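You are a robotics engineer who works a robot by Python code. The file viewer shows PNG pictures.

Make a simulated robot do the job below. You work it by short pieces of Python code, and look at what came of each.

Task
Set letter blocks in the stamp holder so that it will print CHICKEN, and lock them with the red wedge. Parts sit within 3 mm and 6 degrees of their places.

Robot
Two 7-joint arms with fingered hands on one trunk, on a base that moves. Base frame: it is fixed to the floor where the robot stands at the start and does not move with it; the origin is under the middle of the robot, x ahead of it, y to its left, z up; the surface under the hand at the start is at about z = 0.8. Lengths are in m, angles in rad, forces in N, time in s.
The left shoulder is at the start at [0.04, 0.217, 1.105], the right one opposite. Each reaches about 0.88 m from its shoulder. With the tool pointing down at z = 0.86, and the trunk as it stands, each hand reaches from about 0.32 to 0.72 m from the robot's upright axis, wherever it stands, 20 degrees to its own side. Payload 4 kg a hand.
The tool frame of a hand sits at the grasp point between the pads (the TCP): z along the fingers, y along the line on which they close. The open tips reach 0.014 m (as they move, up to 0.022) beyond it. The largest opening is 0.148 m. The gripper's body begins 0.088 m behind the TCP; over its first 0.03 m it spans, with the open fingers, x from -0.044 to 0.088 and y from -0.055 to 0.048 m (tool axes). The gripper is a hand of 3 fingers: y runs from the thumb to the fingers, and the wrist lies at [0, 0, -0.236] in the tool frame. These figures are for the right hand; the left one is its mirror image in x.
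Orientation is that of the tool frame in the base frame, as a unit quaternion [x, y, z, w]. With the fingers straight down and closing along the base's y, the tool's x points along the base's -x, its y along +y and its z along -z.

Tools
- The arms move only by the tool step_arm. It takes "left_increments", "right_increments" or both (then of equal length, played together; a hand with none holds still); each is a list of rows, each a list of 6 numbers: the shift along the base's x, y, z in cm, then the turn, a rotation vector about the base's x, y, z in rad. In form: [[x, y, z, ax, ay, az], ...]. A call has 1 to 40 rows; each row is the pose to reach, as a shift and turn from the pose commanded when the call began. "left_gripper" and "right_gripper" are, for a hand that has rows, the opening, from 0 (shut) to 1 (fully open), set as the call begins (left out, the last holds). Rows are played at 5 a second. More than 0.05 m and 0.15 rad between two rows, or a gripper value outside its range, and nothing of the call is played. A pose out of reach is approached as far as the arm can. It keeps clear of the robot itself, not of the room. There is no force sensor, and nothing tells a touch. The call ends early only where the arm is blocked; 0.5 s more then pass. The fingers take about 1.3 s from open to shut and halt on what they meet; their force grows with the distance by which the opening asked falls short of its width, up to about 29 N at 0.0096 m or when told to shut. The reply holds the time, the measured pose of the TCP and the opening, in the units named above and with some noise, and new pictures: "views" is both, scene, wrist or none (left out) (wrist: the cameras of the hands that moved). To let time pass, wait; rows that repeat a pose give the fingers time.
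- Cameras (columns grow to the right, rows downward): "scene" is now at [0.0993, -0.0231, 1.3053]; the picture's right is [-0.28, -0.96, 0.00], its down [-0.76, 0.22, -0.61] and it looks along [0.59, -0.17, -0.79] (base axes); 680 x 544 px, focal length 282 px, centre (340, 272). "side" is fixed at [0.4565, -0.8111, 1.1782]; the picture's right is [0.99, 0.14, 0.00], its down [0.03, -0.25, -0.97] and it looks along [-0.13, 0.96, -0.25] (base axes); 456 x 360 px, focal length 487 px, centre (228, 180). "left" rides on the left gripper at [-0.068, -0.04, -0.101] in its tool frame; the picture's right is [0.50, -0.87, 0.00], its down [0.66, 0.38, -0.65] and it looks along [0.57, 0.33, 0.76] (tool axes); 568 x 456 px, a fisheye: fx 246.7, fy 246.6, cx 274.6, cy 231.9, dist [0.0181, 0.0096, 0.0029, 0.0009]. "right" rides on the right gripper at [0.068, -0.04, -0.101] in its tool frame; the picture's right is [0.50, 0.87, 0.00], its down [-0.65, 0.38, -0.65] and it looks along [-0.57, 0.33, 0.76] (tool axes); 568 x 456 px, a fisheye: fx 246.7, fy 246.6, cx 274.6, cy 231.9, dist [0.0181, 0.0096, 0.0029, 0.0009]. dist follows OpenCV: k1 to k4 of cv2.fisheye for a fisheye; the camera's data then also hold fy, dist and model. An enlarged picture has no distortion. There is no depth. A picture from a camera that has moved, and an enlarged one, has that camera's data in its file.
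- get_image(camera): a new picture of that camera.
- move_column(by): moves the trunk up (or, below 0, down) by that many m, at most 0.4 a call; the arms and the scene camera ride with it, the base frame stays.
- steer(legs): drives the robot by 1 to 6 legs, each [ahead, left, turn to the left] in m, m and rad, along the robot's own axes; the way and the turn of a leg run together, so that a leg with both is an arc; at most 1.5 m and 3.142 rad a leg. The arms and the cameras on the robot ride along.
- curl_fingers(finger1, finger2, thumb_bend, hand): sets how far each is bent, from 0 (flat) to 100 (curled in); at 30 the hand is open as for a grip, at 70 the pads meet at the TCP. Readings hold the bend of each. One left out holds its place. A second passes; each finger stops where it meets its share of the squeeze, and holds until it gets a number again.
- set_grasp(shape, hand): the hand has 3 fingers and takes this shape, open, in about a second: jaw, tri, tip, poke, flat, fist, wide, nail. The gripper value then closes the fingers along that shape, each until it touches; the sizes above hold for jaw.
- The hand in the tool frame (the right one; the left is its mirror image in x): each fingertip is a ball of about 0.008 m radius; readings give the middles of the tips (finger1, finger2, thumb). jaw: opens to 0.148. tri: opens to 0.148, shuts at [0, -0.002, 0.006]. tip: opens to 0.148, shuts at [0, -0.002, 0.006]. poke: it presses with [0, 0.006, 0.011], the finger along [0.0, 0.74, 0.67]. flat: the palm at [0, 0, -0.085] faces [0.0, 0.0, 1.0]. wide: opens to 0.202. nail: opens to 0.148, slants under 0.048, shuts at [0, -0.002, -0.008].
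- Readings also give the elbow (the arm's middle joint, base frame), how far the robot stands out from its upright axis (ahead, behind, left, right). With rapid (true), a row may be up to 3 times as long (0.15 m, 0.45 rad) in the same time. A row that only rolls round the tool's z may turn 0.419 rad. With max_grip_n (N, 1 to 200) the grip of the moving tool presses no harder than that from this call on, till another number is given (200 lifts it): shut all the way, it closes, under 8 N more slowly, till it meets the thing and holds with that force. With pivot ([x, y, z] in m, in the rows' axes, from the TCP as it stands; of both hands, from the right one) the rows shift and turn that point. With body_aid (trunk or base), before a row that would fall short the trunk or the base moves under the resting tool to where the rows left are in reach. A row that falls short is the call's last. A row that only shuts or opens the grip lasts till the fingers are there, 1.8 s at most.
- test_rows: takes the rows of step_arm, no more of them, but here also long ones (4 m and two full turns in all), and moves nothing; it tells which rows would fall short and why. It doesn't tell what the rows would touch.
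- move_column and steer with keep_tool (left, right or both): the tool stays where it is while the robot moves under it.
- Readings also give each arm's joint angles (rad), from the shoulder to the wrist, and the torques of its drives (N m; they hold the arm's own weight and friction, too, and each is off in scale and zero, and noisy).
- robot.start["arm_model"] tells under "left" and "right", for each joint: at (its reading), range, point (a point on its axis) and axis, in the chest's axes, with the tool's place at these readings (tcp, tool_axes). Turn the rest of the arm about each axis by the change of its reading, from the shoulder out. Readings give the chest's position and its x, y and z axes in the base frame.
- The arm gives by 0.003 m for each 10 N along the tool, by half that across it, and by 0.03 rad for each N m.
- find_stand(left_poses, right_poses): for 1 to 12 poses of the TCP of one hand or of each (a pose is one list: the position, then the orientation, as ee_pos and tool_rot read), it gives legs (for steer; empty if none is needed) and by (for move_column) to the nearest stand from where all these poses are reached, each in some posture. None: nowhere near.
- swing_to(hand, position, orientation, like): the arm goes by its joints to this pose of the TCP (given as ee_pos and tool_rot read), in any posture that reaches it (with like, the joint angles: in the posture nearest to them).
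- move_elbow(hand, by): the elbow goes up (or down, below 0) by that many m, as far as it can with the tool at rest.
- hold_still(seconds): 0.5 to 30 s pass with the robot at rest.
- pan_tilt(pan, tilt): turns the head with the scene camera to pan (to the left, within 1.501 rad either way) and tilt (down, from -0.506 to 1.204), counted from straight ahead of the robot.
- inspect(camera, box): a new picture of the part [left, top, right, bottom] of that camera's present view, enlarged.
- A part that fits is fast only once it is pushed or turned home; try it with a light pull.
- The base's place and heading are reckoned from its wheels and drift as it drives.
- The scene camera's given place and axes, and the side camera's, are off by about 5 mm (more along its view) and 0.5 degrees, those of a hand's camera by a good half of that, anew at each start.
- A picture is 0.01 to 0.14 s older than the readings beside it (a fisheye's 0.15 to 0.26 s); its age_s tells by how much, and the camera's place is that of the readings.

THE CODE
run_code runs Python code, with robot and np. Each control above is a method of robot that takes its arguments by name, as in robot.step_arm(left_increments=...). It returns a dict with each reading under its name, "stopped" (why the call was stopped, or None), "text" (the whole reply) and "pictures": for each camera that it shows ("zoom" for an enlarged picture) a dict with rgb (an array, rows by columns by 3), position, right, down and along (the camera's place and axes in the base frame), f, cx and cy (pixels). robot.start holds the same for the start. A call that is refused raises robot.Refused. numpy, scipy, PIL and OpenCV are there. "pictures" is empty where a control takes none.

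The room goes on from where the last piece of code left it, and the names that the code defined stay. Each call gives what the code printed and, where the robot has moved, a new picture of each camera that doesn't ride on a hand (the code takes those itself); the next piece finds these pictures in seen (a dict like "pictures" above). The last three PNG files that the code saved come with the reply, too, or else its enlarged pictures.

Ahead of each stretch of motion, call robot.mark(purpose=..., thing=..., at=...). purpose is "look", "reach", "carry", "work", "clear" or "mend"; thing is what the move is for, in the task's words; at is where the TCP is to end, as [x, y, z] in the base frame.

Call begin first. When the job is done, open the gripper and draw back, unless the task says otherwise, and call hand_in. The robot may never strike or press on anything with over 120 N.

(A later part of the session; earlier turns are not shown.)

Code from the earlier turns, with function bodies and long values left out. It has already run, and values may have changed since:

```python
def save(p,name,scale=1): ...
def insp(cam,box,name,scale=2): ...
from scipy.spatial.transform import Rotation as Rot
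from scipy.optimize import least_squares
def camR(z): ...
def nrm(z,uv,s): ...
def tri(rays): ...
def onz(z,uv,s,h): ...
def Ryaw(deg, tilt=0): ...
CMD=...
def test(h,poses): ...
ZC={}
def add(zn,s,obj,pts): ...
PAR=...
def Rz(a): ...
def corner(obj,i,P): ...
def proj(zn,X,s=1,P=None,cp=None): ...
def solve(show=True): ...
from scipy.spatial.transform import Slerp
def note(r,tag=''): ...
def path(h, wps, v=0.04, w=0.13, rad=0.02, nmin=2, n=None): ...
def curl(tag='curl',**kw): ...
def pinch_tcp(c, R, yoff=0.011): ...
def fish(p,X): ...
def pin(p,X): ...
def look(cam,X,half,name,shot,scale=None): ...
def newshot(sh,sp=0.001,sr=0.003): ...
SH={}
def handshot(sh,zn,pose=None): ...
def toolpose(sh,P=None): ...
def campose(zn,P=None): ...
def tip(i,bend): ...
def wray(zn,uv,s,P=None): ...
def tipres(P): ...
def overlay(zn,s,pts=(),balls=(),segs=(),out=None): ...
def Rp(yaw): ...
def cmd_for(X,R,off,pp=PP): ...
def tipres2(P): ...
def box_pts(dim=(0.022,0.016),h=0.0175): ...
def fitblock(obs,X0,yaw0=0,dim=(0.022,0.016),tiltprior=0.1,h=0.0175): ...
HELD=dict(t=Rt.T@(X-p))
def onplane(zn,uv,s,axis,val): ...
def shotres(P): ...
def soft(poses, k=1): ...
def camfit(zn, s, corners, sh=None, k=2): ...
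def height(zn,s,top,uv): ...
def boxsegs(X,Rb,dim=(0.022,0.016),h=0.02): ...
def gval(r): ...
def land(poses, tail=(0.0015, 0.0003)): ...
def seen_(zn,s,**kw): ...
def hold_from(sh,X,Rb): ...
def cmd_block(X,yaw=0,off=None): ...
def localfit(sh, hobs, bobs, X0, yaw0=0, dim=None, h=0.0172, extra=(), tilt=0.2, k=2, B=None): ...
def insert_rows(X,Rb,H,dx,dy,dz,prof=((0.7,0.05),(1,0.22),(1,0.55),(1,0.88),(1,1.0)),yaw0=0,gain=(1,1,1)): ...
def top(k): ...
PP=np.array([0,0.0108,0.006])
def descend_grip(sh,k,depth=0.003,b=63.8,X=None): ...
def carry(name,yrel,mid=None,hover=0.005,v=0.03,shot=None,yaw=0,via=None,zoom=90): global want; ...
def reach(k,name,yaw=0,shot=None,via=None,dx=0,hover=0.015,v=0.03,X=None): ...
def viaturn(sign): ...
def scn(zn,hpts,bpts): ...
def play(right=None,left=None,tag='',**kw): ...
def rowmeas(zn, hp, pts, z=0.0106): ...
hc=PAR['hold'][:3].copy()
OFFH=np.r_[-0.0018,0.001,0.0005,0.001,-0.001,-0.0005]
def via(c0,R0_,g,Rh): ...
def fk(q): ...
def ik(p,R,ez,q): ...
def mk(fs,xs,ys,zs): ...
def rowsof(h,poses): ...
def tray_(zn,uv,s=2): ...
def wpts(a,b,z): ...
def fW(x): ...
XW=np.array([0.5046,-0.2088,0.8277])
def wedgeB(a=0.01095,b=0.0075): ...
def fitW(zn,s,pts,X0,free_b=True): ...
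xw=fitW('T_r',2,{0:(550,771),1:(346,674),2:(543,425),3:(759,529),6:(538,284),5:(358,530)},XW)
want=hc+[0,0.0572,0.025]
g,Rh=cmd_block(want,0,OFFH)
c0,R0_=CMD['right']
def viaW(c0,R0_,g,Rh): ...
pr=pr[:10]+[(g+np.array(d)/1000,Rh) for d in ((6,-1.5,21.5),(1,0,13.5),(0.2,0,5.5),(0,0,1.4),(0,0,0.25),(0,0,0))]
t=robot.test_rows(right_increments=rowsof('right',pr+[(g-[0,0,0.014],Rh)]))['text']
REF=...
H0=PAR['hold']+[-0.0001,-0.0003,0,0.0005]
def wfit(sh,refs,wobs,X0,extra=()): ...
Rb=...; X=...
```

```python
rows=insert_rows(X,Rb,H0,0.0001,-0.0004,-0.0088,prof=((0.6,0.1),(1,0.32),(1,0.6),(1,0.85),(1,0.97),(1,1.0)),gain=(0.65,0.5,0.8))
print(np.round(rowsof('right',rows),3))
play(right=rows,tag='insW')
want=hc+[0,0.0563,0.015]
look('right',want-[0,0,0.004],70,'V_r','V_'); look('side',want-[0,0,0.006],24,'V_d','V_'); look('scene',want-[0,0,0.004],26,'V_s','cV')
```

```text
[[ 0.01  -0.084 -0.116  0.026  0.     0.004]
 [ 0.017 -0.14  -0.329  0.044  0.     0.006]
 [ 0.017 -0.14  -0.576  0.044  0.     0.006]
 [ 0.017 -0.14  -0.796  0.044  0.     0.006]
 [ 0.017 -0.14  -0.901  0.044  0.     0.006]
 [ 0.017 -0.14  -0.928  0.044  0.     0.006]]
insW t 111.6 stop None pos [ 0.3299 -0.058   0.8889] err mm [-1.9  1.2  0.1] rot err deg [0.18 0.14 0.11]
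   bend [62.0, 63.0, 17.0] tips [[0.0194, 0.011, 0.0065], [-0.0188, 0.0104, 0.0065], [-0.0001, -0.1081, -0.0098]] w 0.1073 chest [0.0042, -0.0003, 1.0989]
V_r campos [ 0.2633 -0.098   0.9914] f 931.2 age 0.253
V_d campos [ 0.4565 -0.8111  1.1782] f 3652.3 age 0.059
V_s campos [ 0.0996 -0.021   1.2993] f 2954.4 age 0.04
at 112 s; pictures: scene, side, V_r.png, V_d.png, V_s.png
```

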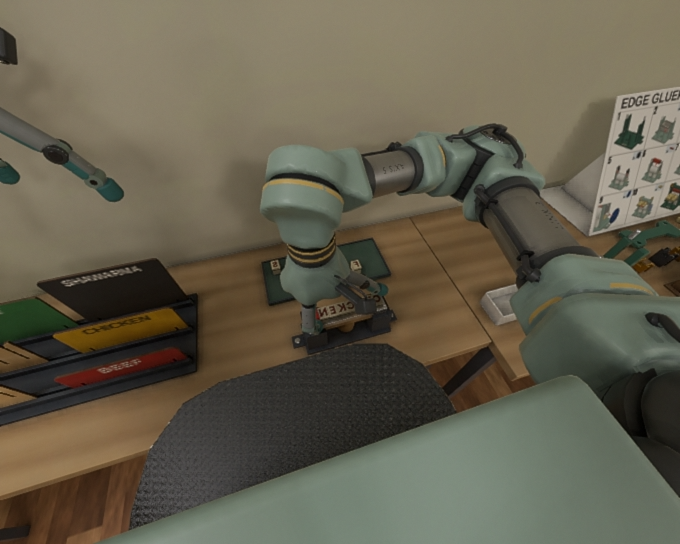

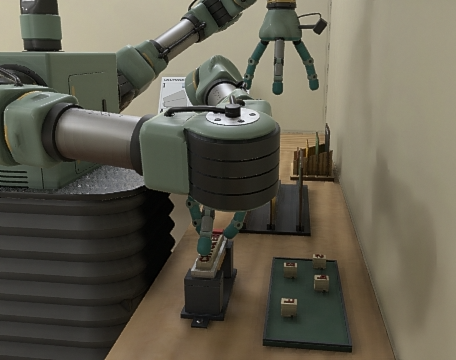

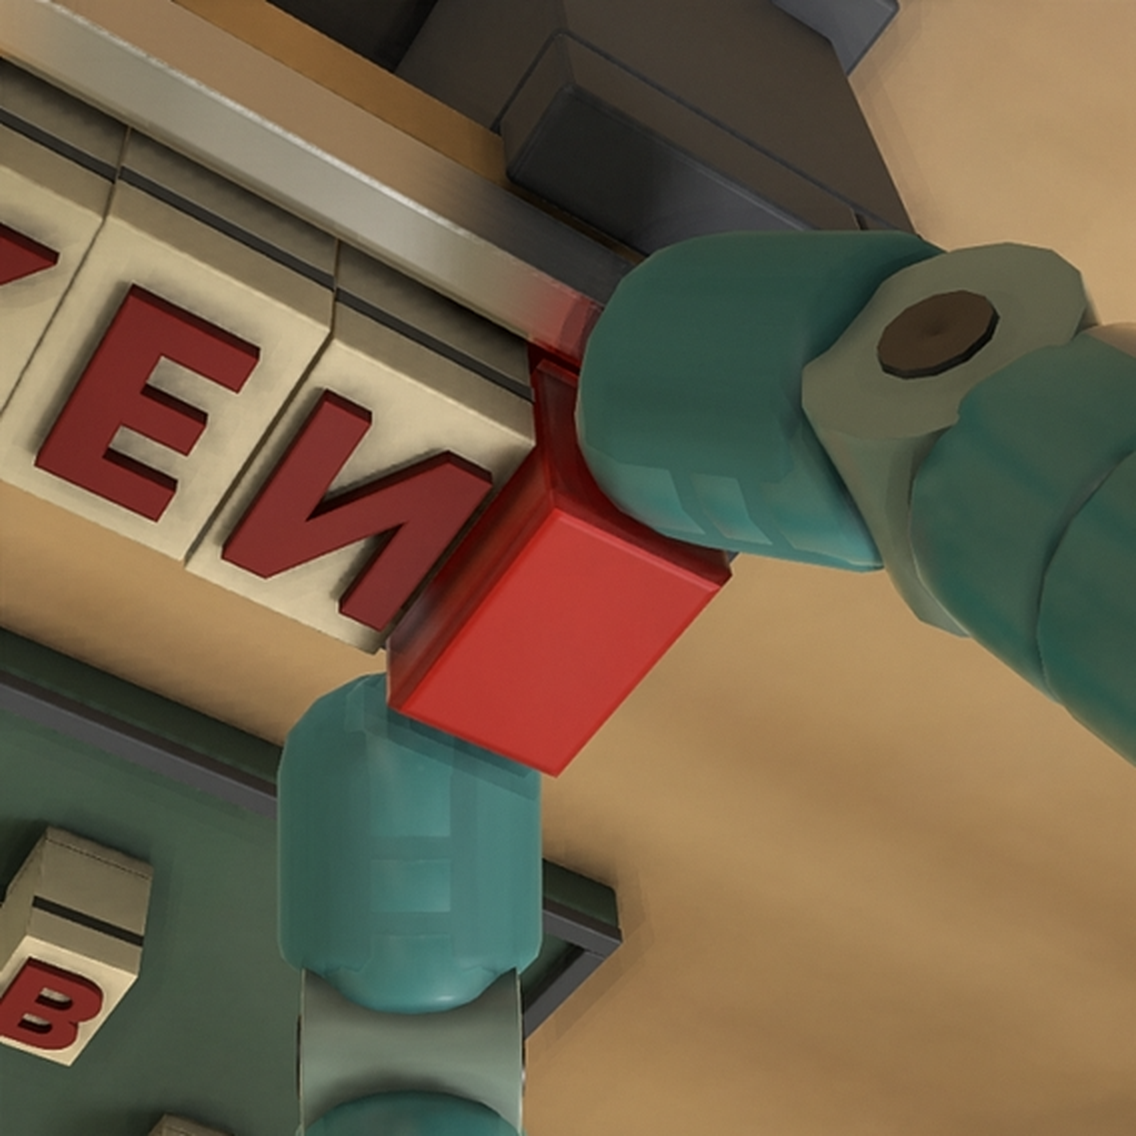

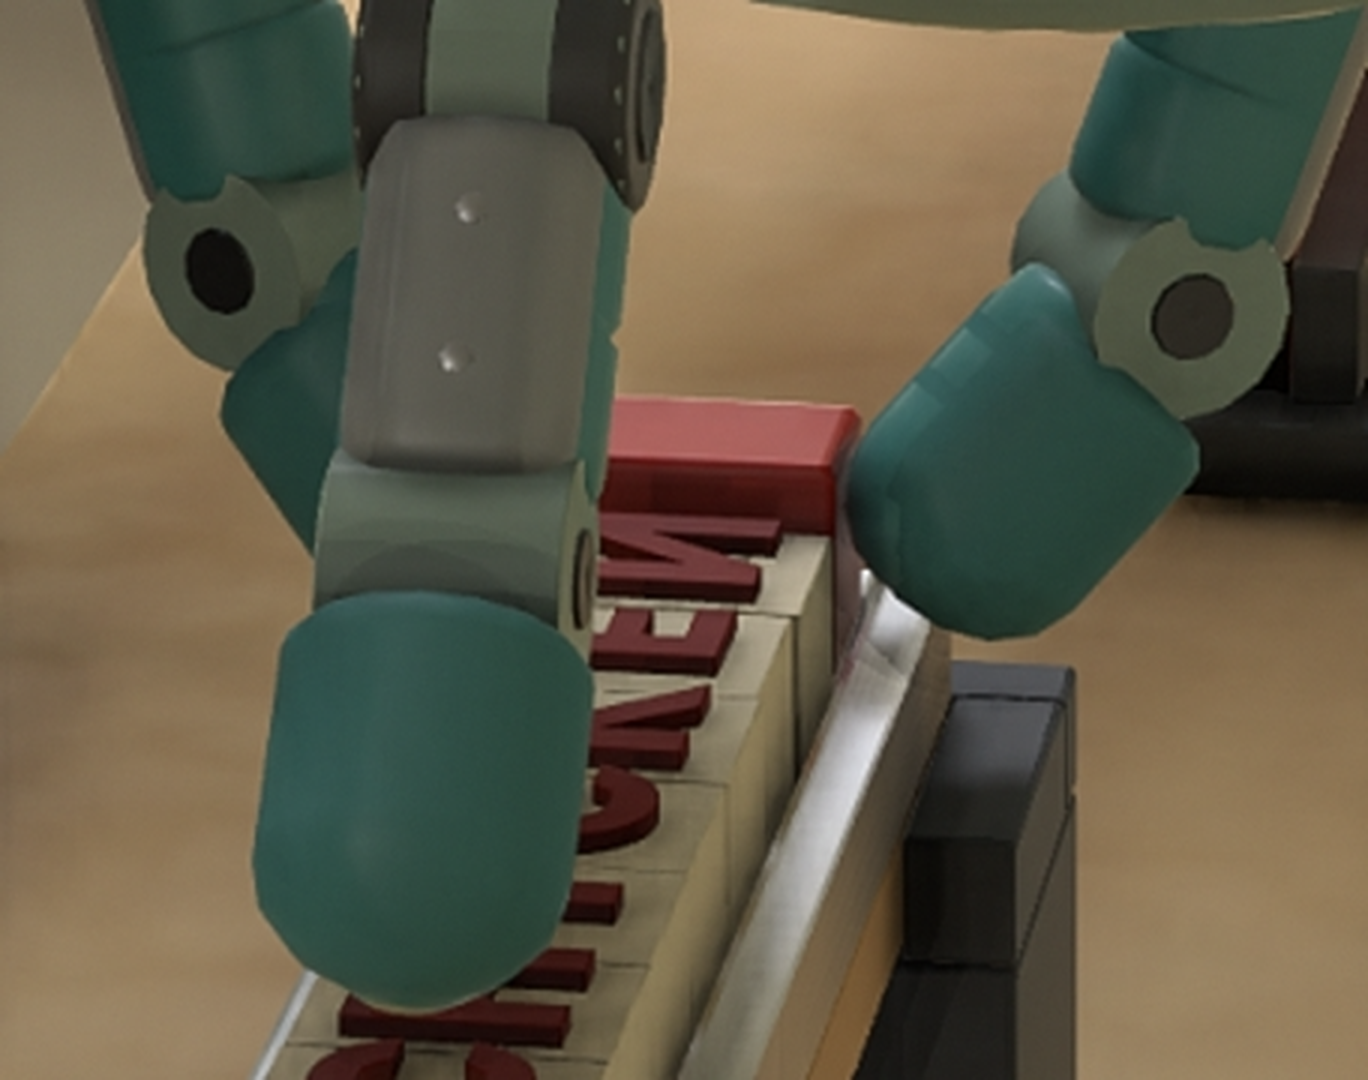

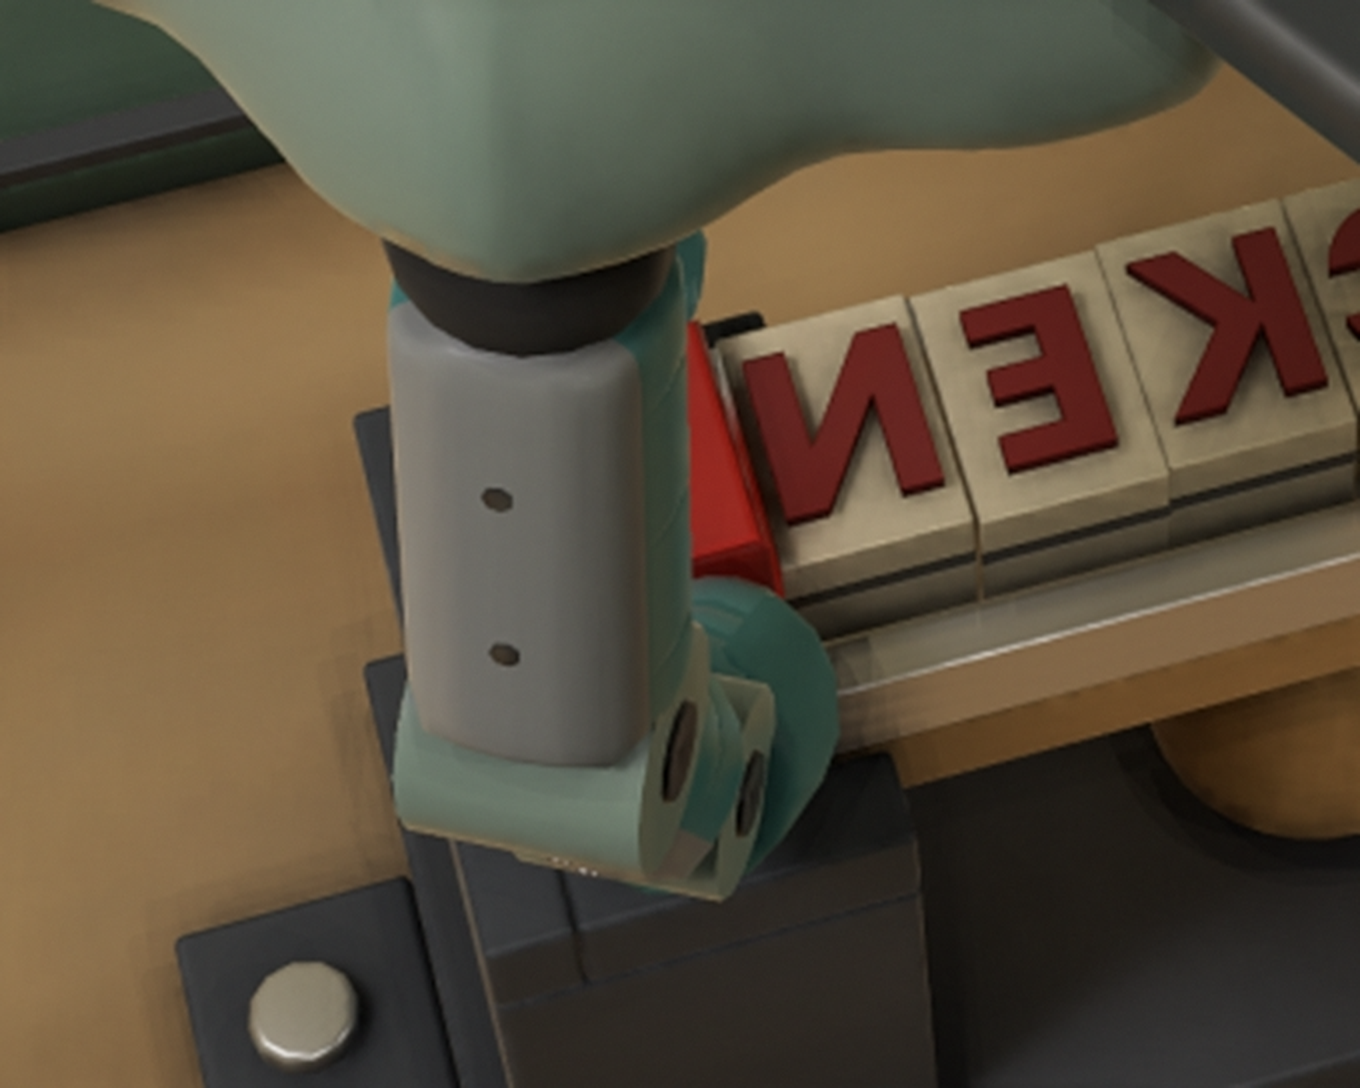

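```python
X,Rb,rel,foot=wfit('V_',[('V_r',2,dict(NFR=(186,567),NNR=(333,337),NNL=(534,444),NFL=(376,653),ENR=(107,217))),('V_d',3,dict(NFL=(830,538),NFR=(793,615))),('V_s',2,dict(NFR=(901,295),NNR=(974,526),NNL=(785,570),NFL=(722,341),EFR=(1095,250)))],
 [('V_r',2,{0:(556,777),1:(387,703),2:(555,497),3:(733,573),6:(538,367)}),('V_d',3,{1:(836,476),0:(861,420)}),('V_s',2,{13:(696,321),14:(759,541)})],want,extra=[('V_r',2,'B',{0:(71,1066),2:(22,931),3:(139,975)})])
```

```text
T [-0.002   0.0014  0.0009  0.0021 -0.0024  0.0032] shift [ 2.9 -1.5 -2.2 -4.5] res [-1.  2.  0.  1.  4. -1.  2.  3. -0. -1. -1.  0.  3.  2.  4.  1.  4. -4.  1.  3. -5.  3.  2. -0. -1. -1.  2.  2. -1.  1. -0. -5.  0. -1. -0. -6. -1.  3. -2.
  1. -4.  1.  1. -4. -2.  1. -4. -5.]
top [ 0.3  57.14 15.89] foot [ 0.21 56.17 -3.79] rot [-2.8  0.3 -0.2]
in tool [-0.14 11.66  2.52] pinch [ 0.16 56.24 12.42]
at 112 s; pictures: none, as the robot has not moved
```

```python
robot.mark(purpose='clear',thing='red wedge',at=list(map(float,CMD['right'][0])))
curl(finger1=61.2,finger2=61.2)
look('right',want-[0,0,0.004],70,'X_r','X_'); look('side',want-[0,0,0.006],24,'X_d','X_'); look('scene',want-[0,0,0.004],26,'X_s','cX')
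```

```text
curl t 112.5 stop None pos [ 0.3321 -0.0584  0.8885] err mm [ 0.3  0.8 -0.3] rot err deg [0.18 0.14 0.11]
   bend [61.0, 61.0, 17.0] tips [[0.0214, 0.0124, 0.0071], [-0.0224, 0.0116, 0.006], [-0.0001, -0.1081, -0.0098]] w 0.1097 chest [0.0042, -0.0003, 1.0989]
X_r campos [ 0.2633 -0.0979  0.9909] f 931.2 age 0.253
X_d campos [ 0.4565 -0.8111  1.1782] f 3652.3 age 0.093
X_s campos [ 0.0996 -0.021   1.2993] f 2954.4 age 0.041
at 113 s; pictures: scene, side, X_r.png, X_d.png, X_s.png
```

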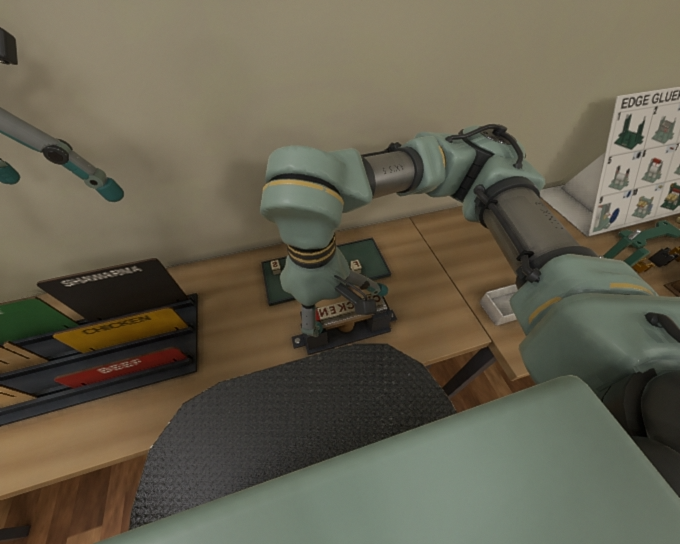

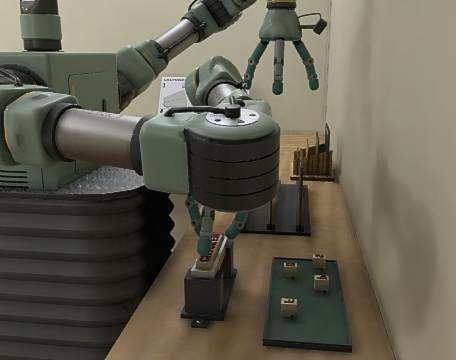

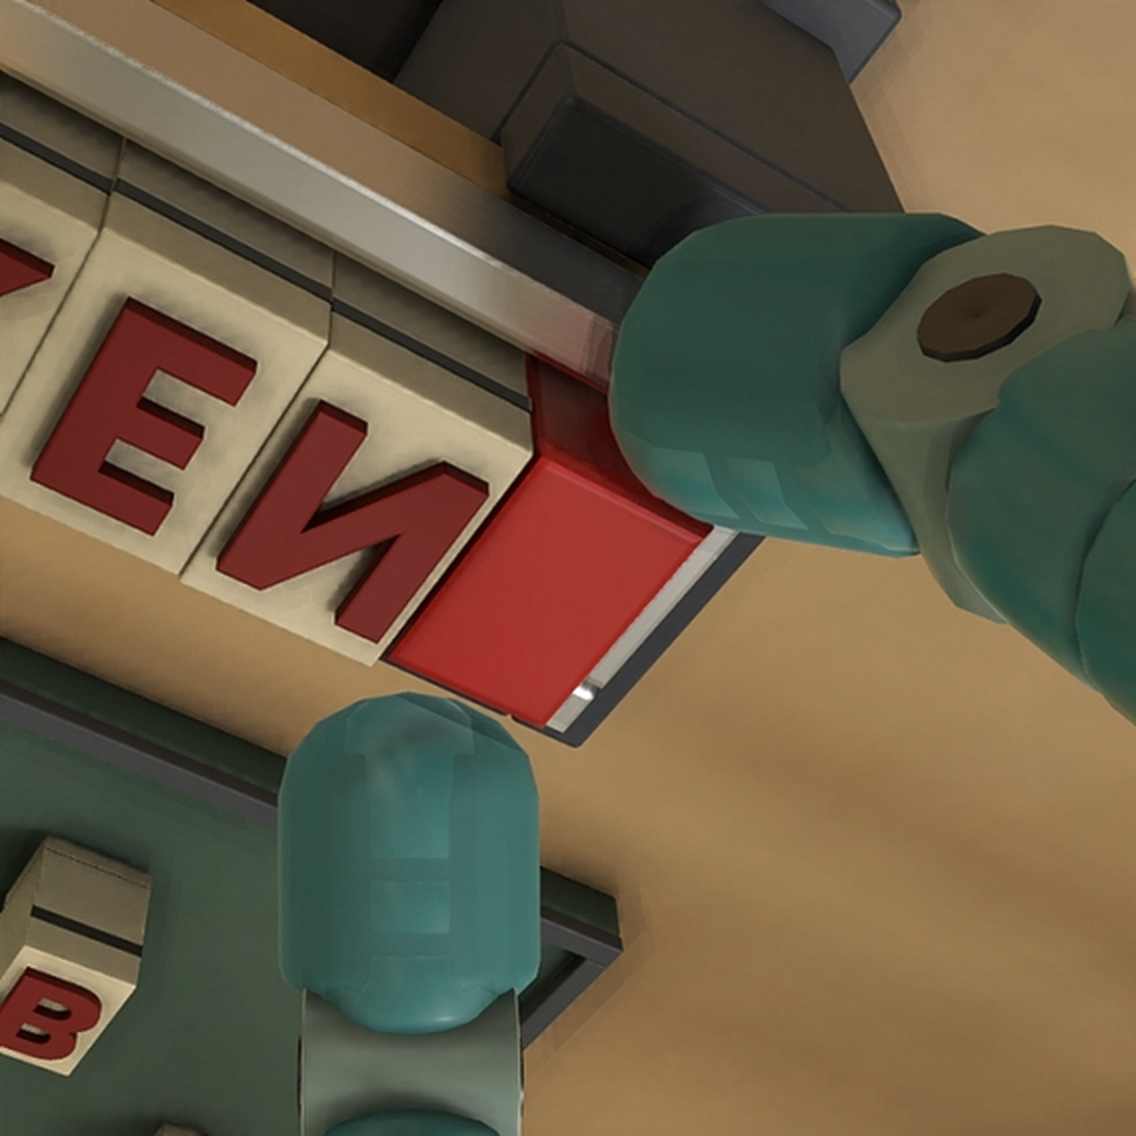

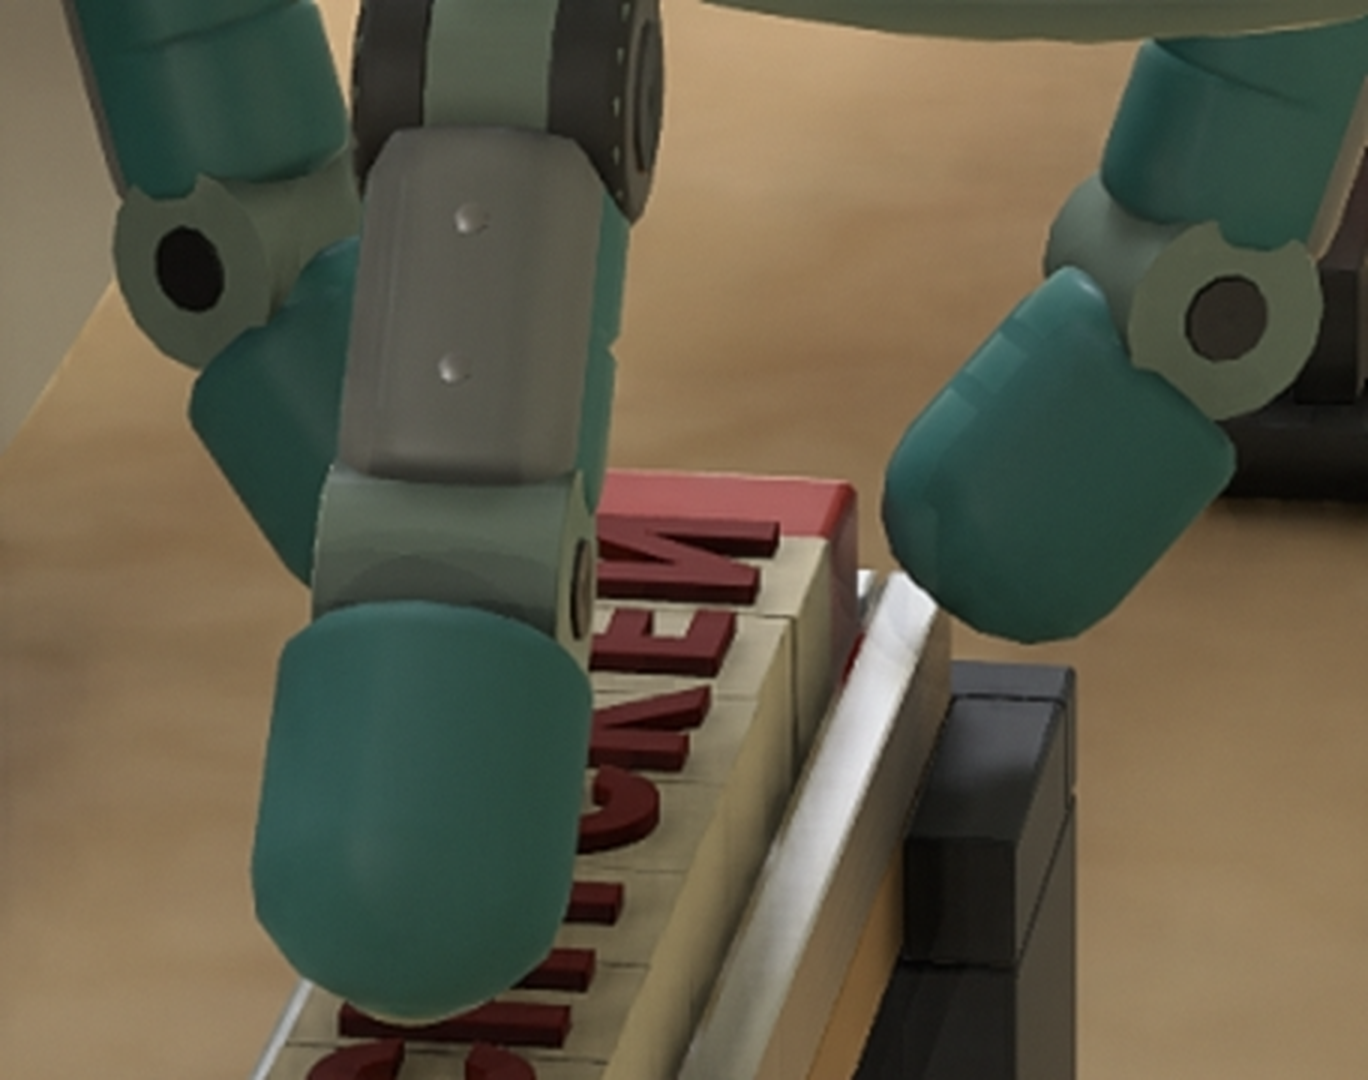

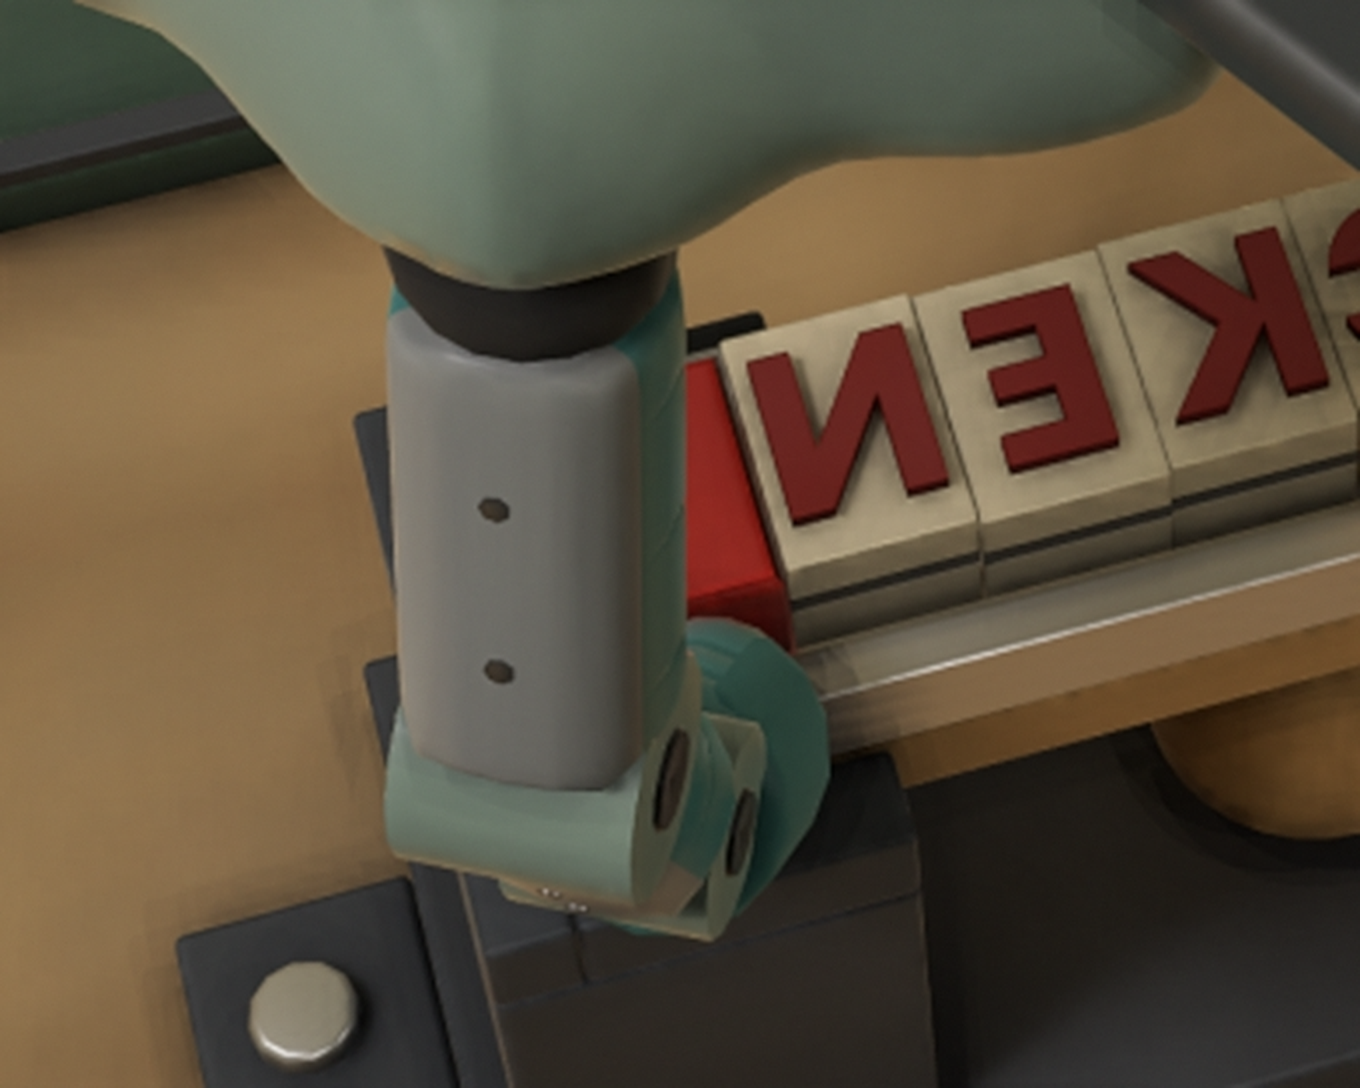

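```python
REF.update(NFR=(11.1,32.4,10.7),NNR=(-10.8,32.4,10.7),NNL=(-10.8,48.3,10.7),NFL=(11.1,48.3,10.7))
X,Rb,rel,foot=wfit('X_',[('X_r',2,dict(NFR=(182,579),NNR=(329,346),NNL=(531,455),NFL=(372,665),ENR=(103,229))),('X_d',3,dict(NFL=(827,540),NFR=(793,617))),('X_s',2,dict(NFR=(906,296),NNR=(978,526),NNL=(789,570),NFL=(720,342),EFR=(1096,250)))],
 [('X_r',2,{12:(546,725),13:(389,657),14:(545,458),15:(704,541)}),('X_d',3,{12:(848,483),0:(856,494)}),('X_s',2,{13:(716,359),14:(776,574)})],hc+[0,0.056,0.010],extra=[('X_r',2,'B',{0:(68,1076),2:(19,941),3:(137,986)})])
for b in (61.2,63,66,68,69,70): print(b,tip(0,b) if True else '',tip(1,b))
```

```text
T [-0.0018  0.0014 -0.0008  0.0039 -0.0005  0.0022] shift [ 2.2 -1.8 -3.2 -4.3] res [-3.  1.  0.  1.  6. -2.  2.  2.  1. -2.  0. -0.  2.  2.  3. -1.  3. -5. -1.  2.  1.  1. -1.  0. -0. -0.  3.  3. -1.  0. -7. -1.  2. -1. -0.  2. -3. -1. -4.
  0.  1. -2. -2.  1. -3.  0.]
top [ 0.03 55.87  9.87] foot [ 0.11 55.66 -9.83] rot [-0.6 -0.2 -0.6]
in tool [ 0.3  10.45  6.95] pinch [ 0.34 56.23 10.81]
61.2 [0.021  0.0121 0.006 ] [-0.021   0.0121  0.006 ]
63 [0.0181 0.0105 0.006 ] [-0.0181  0.0105  0.006 ]
66 [0.0133 0.0077 0.006 ] [-0.0133  0.0077  0.006 ]
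68 [0.0101 0.0059 0.006 ] [-0.0101  0.0059  0.006 ]
69 [0.0085 0.0049 0.006 ] [-0.0085  0.0049  0.006 ]
70 [0.0069 0.004  0.006 ] [-0.0069  0.004   0.006 ]
at 113 s; pictures: none, as the robot has not moved
```

```python
PC=np.array([0,0.0043,0.006]); Rq=Rp(0); offq=np.array([-0.0017,0.0010,0.0])
gq=cmd_for(H0[:3]+[0,0.0563,0.0228],Rq,offq,PC); c0,R0_=CMD['right']; print((gq-c0)*1000)
sl=Slerp([0,1],Rot.concatenate([R0_,Rq]))
rows=[(c0+(gq-c0)*[a,a,b],sl(a)) for a,b in ((0.1,0.25),(0.5,0.7),(0.9,0.96),(1,1))]
t=robot.test_rows(right_increments=rowsof('right',rows+[(gq-[0,0,0.01],Rq)]))['text']; print(t)
robot.mark(purpose='reach',thing='red wedge',at=list(map(float,gq)))
play(right=rows,tag='overW',max_grip_n=20)
curl(finger1=69.6,finger2=69.6)
want=H0[:3]+[0,0.056,0.012]
look('right',want,70,'Y_r','Y_'); look('side',want,24,'Y_d','Y_'); look('scene',want,26,'Y_s','cY')
```

```text
[-0.588   7.2083 11.3558]
every row is in reach
right fingertips at the last pose, as now bent (base frame): [[0.309, -0.039, 0.883], [0.352, -0.039, 0.884], [0.33, -0.159, 0.906]]
overW t 113.7 stop None pos [ 0.3299 -0.0501  0.8999] err mm [-1.3  1.9 -0.3] rot err deg [0.02 0.23 0.11]
   bend [61.0, 61.0, 17.0] tips [[0.0213, 0.0115, 0.0059], [-0.0224, 0.0116, 0.006], [0.0, -0.1069, -0.0077]] w 0.107 chest [0.0042, -0.0001, 1.0989]
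curl t 114.5 stop None pos [ 0.3301 -0.0499  0.9002] err mm [-1.1  2.1  0. ] rot err deg [ 0.25  0.11 -0.  ]
   bend [68.0, 68.0, 16.0] tips [[0.0098, 0.0063, 0.0061], [-0.0093, 0.0065, 0.0062], [0.0, -0.1069, -0.0077]] w 0.099 chest [0.0042, -0.0002, 1.0989]
Y_r campos [ 0.262  -0.0841  1.0035] f 924.3 age 0.254
Y_d campos [ 0.4565 -0.8111  1.1782] f 3652.3 age 0.094
Y_s campos [ 0.0997 -0.0209  1.2993] f 2954.4 age 0.042
at 115 s; pictures: scene, side, Y_r.png, Y_d.png, Y_s.png
```

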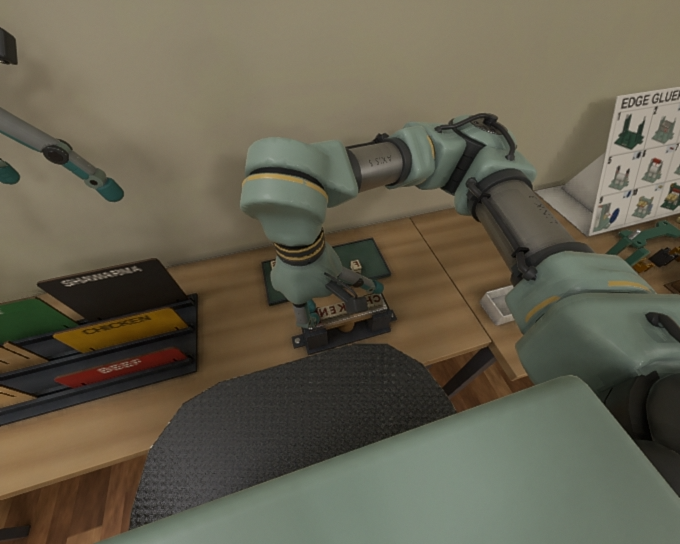

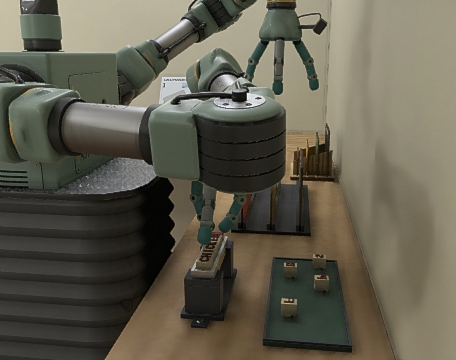

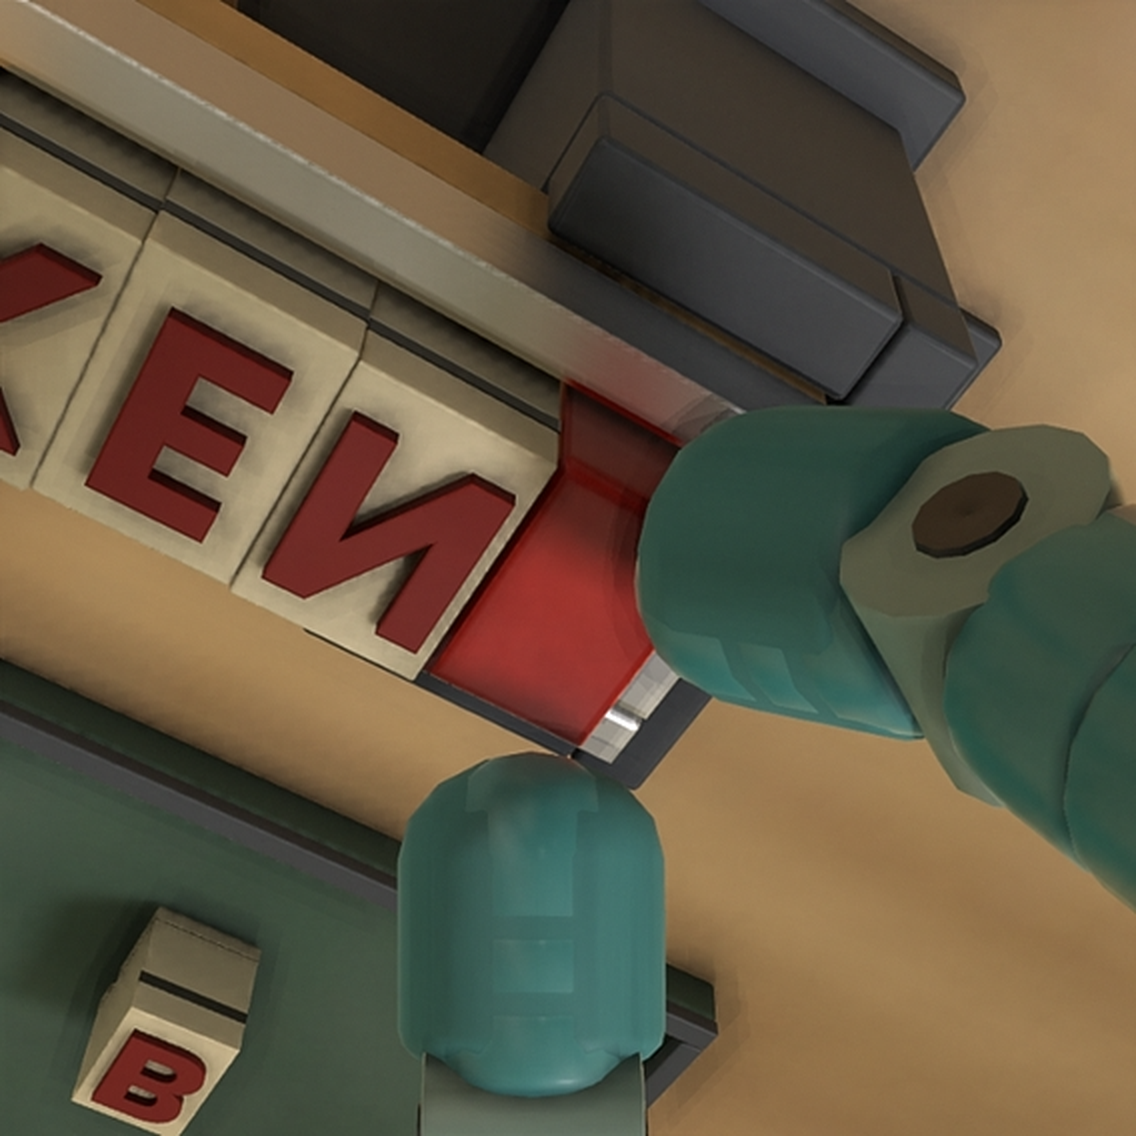

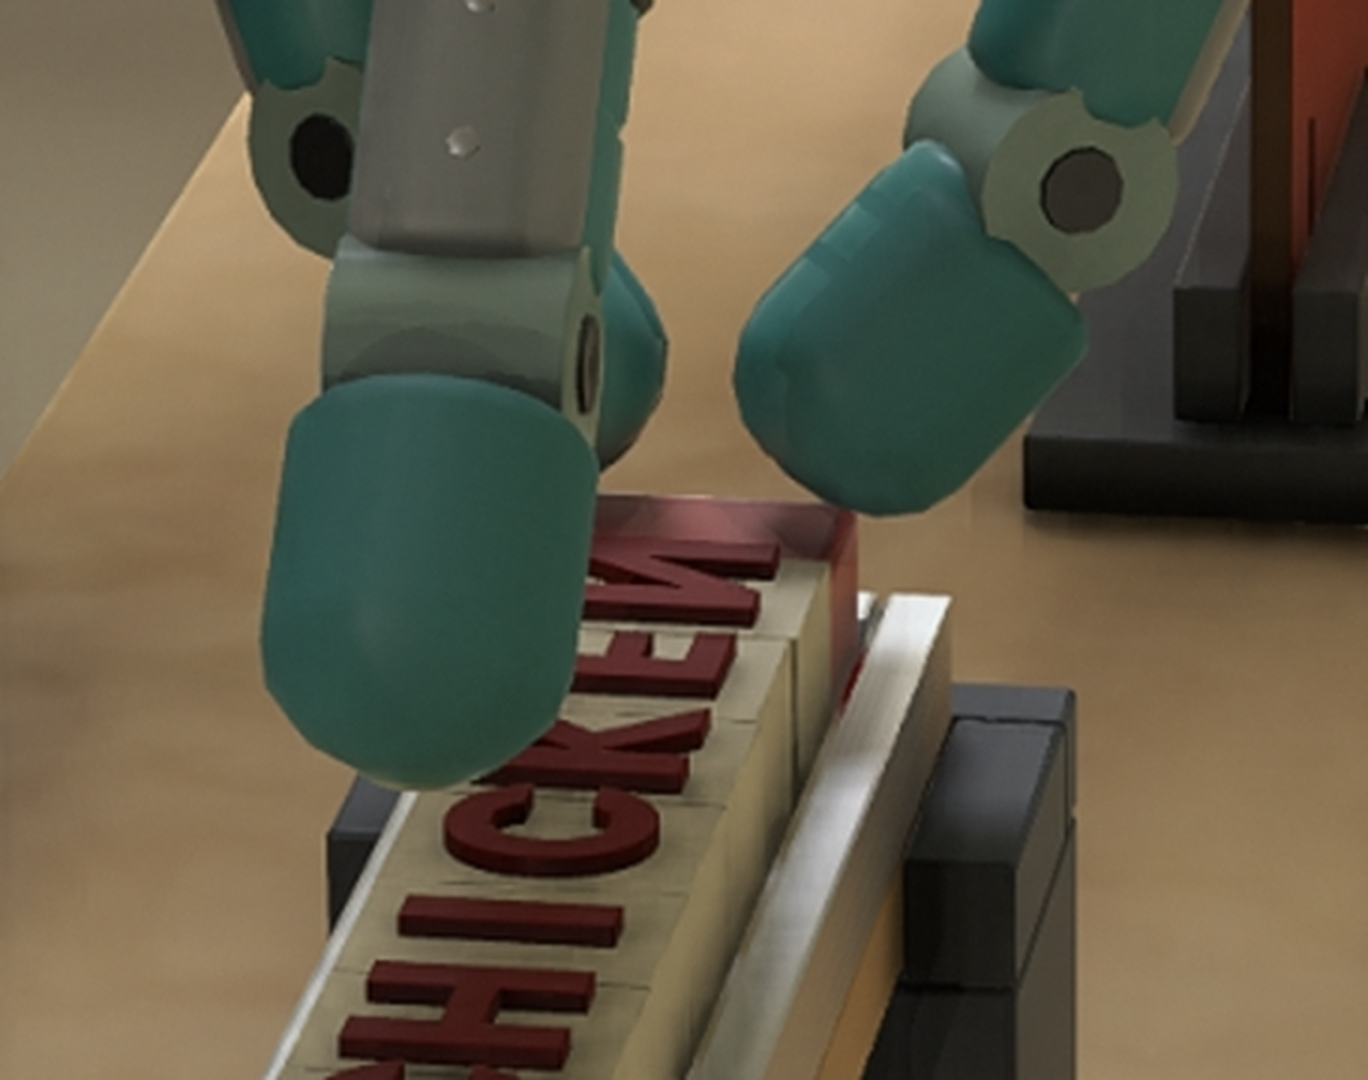

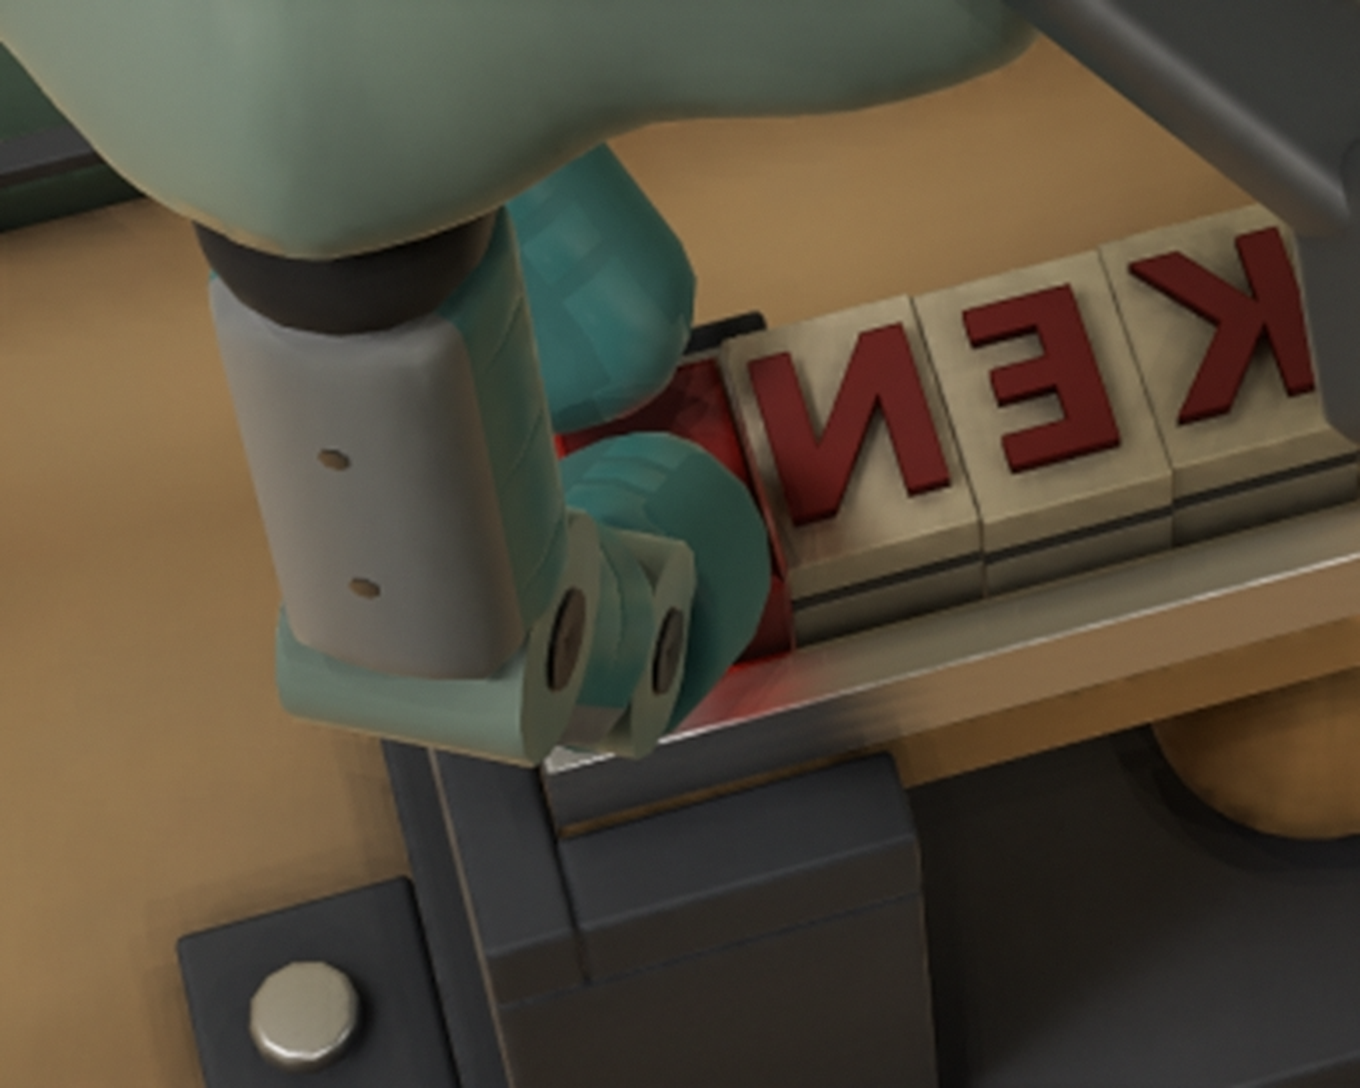

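```python
look('right',want,70,'Y2_r','Y2'); look('side',want,24,'Y2_d','Y2'); look('scene',want,26,'Y2_s','cY2')
```

```text
Y2_r campos [ 0.262  -0.0841  1.0035] f 924.3 age 0.254
Y2_d campos [ 0.4565 -0.8111  1.1782] f 3652.3 age 0.094
Y2_s campos [ 0.0997 -0.0209  1.2993] f 2954.4 age 0.042
at 115 s; pictures: Y2_r.png, Y2_d.png, Y2_s.png
```

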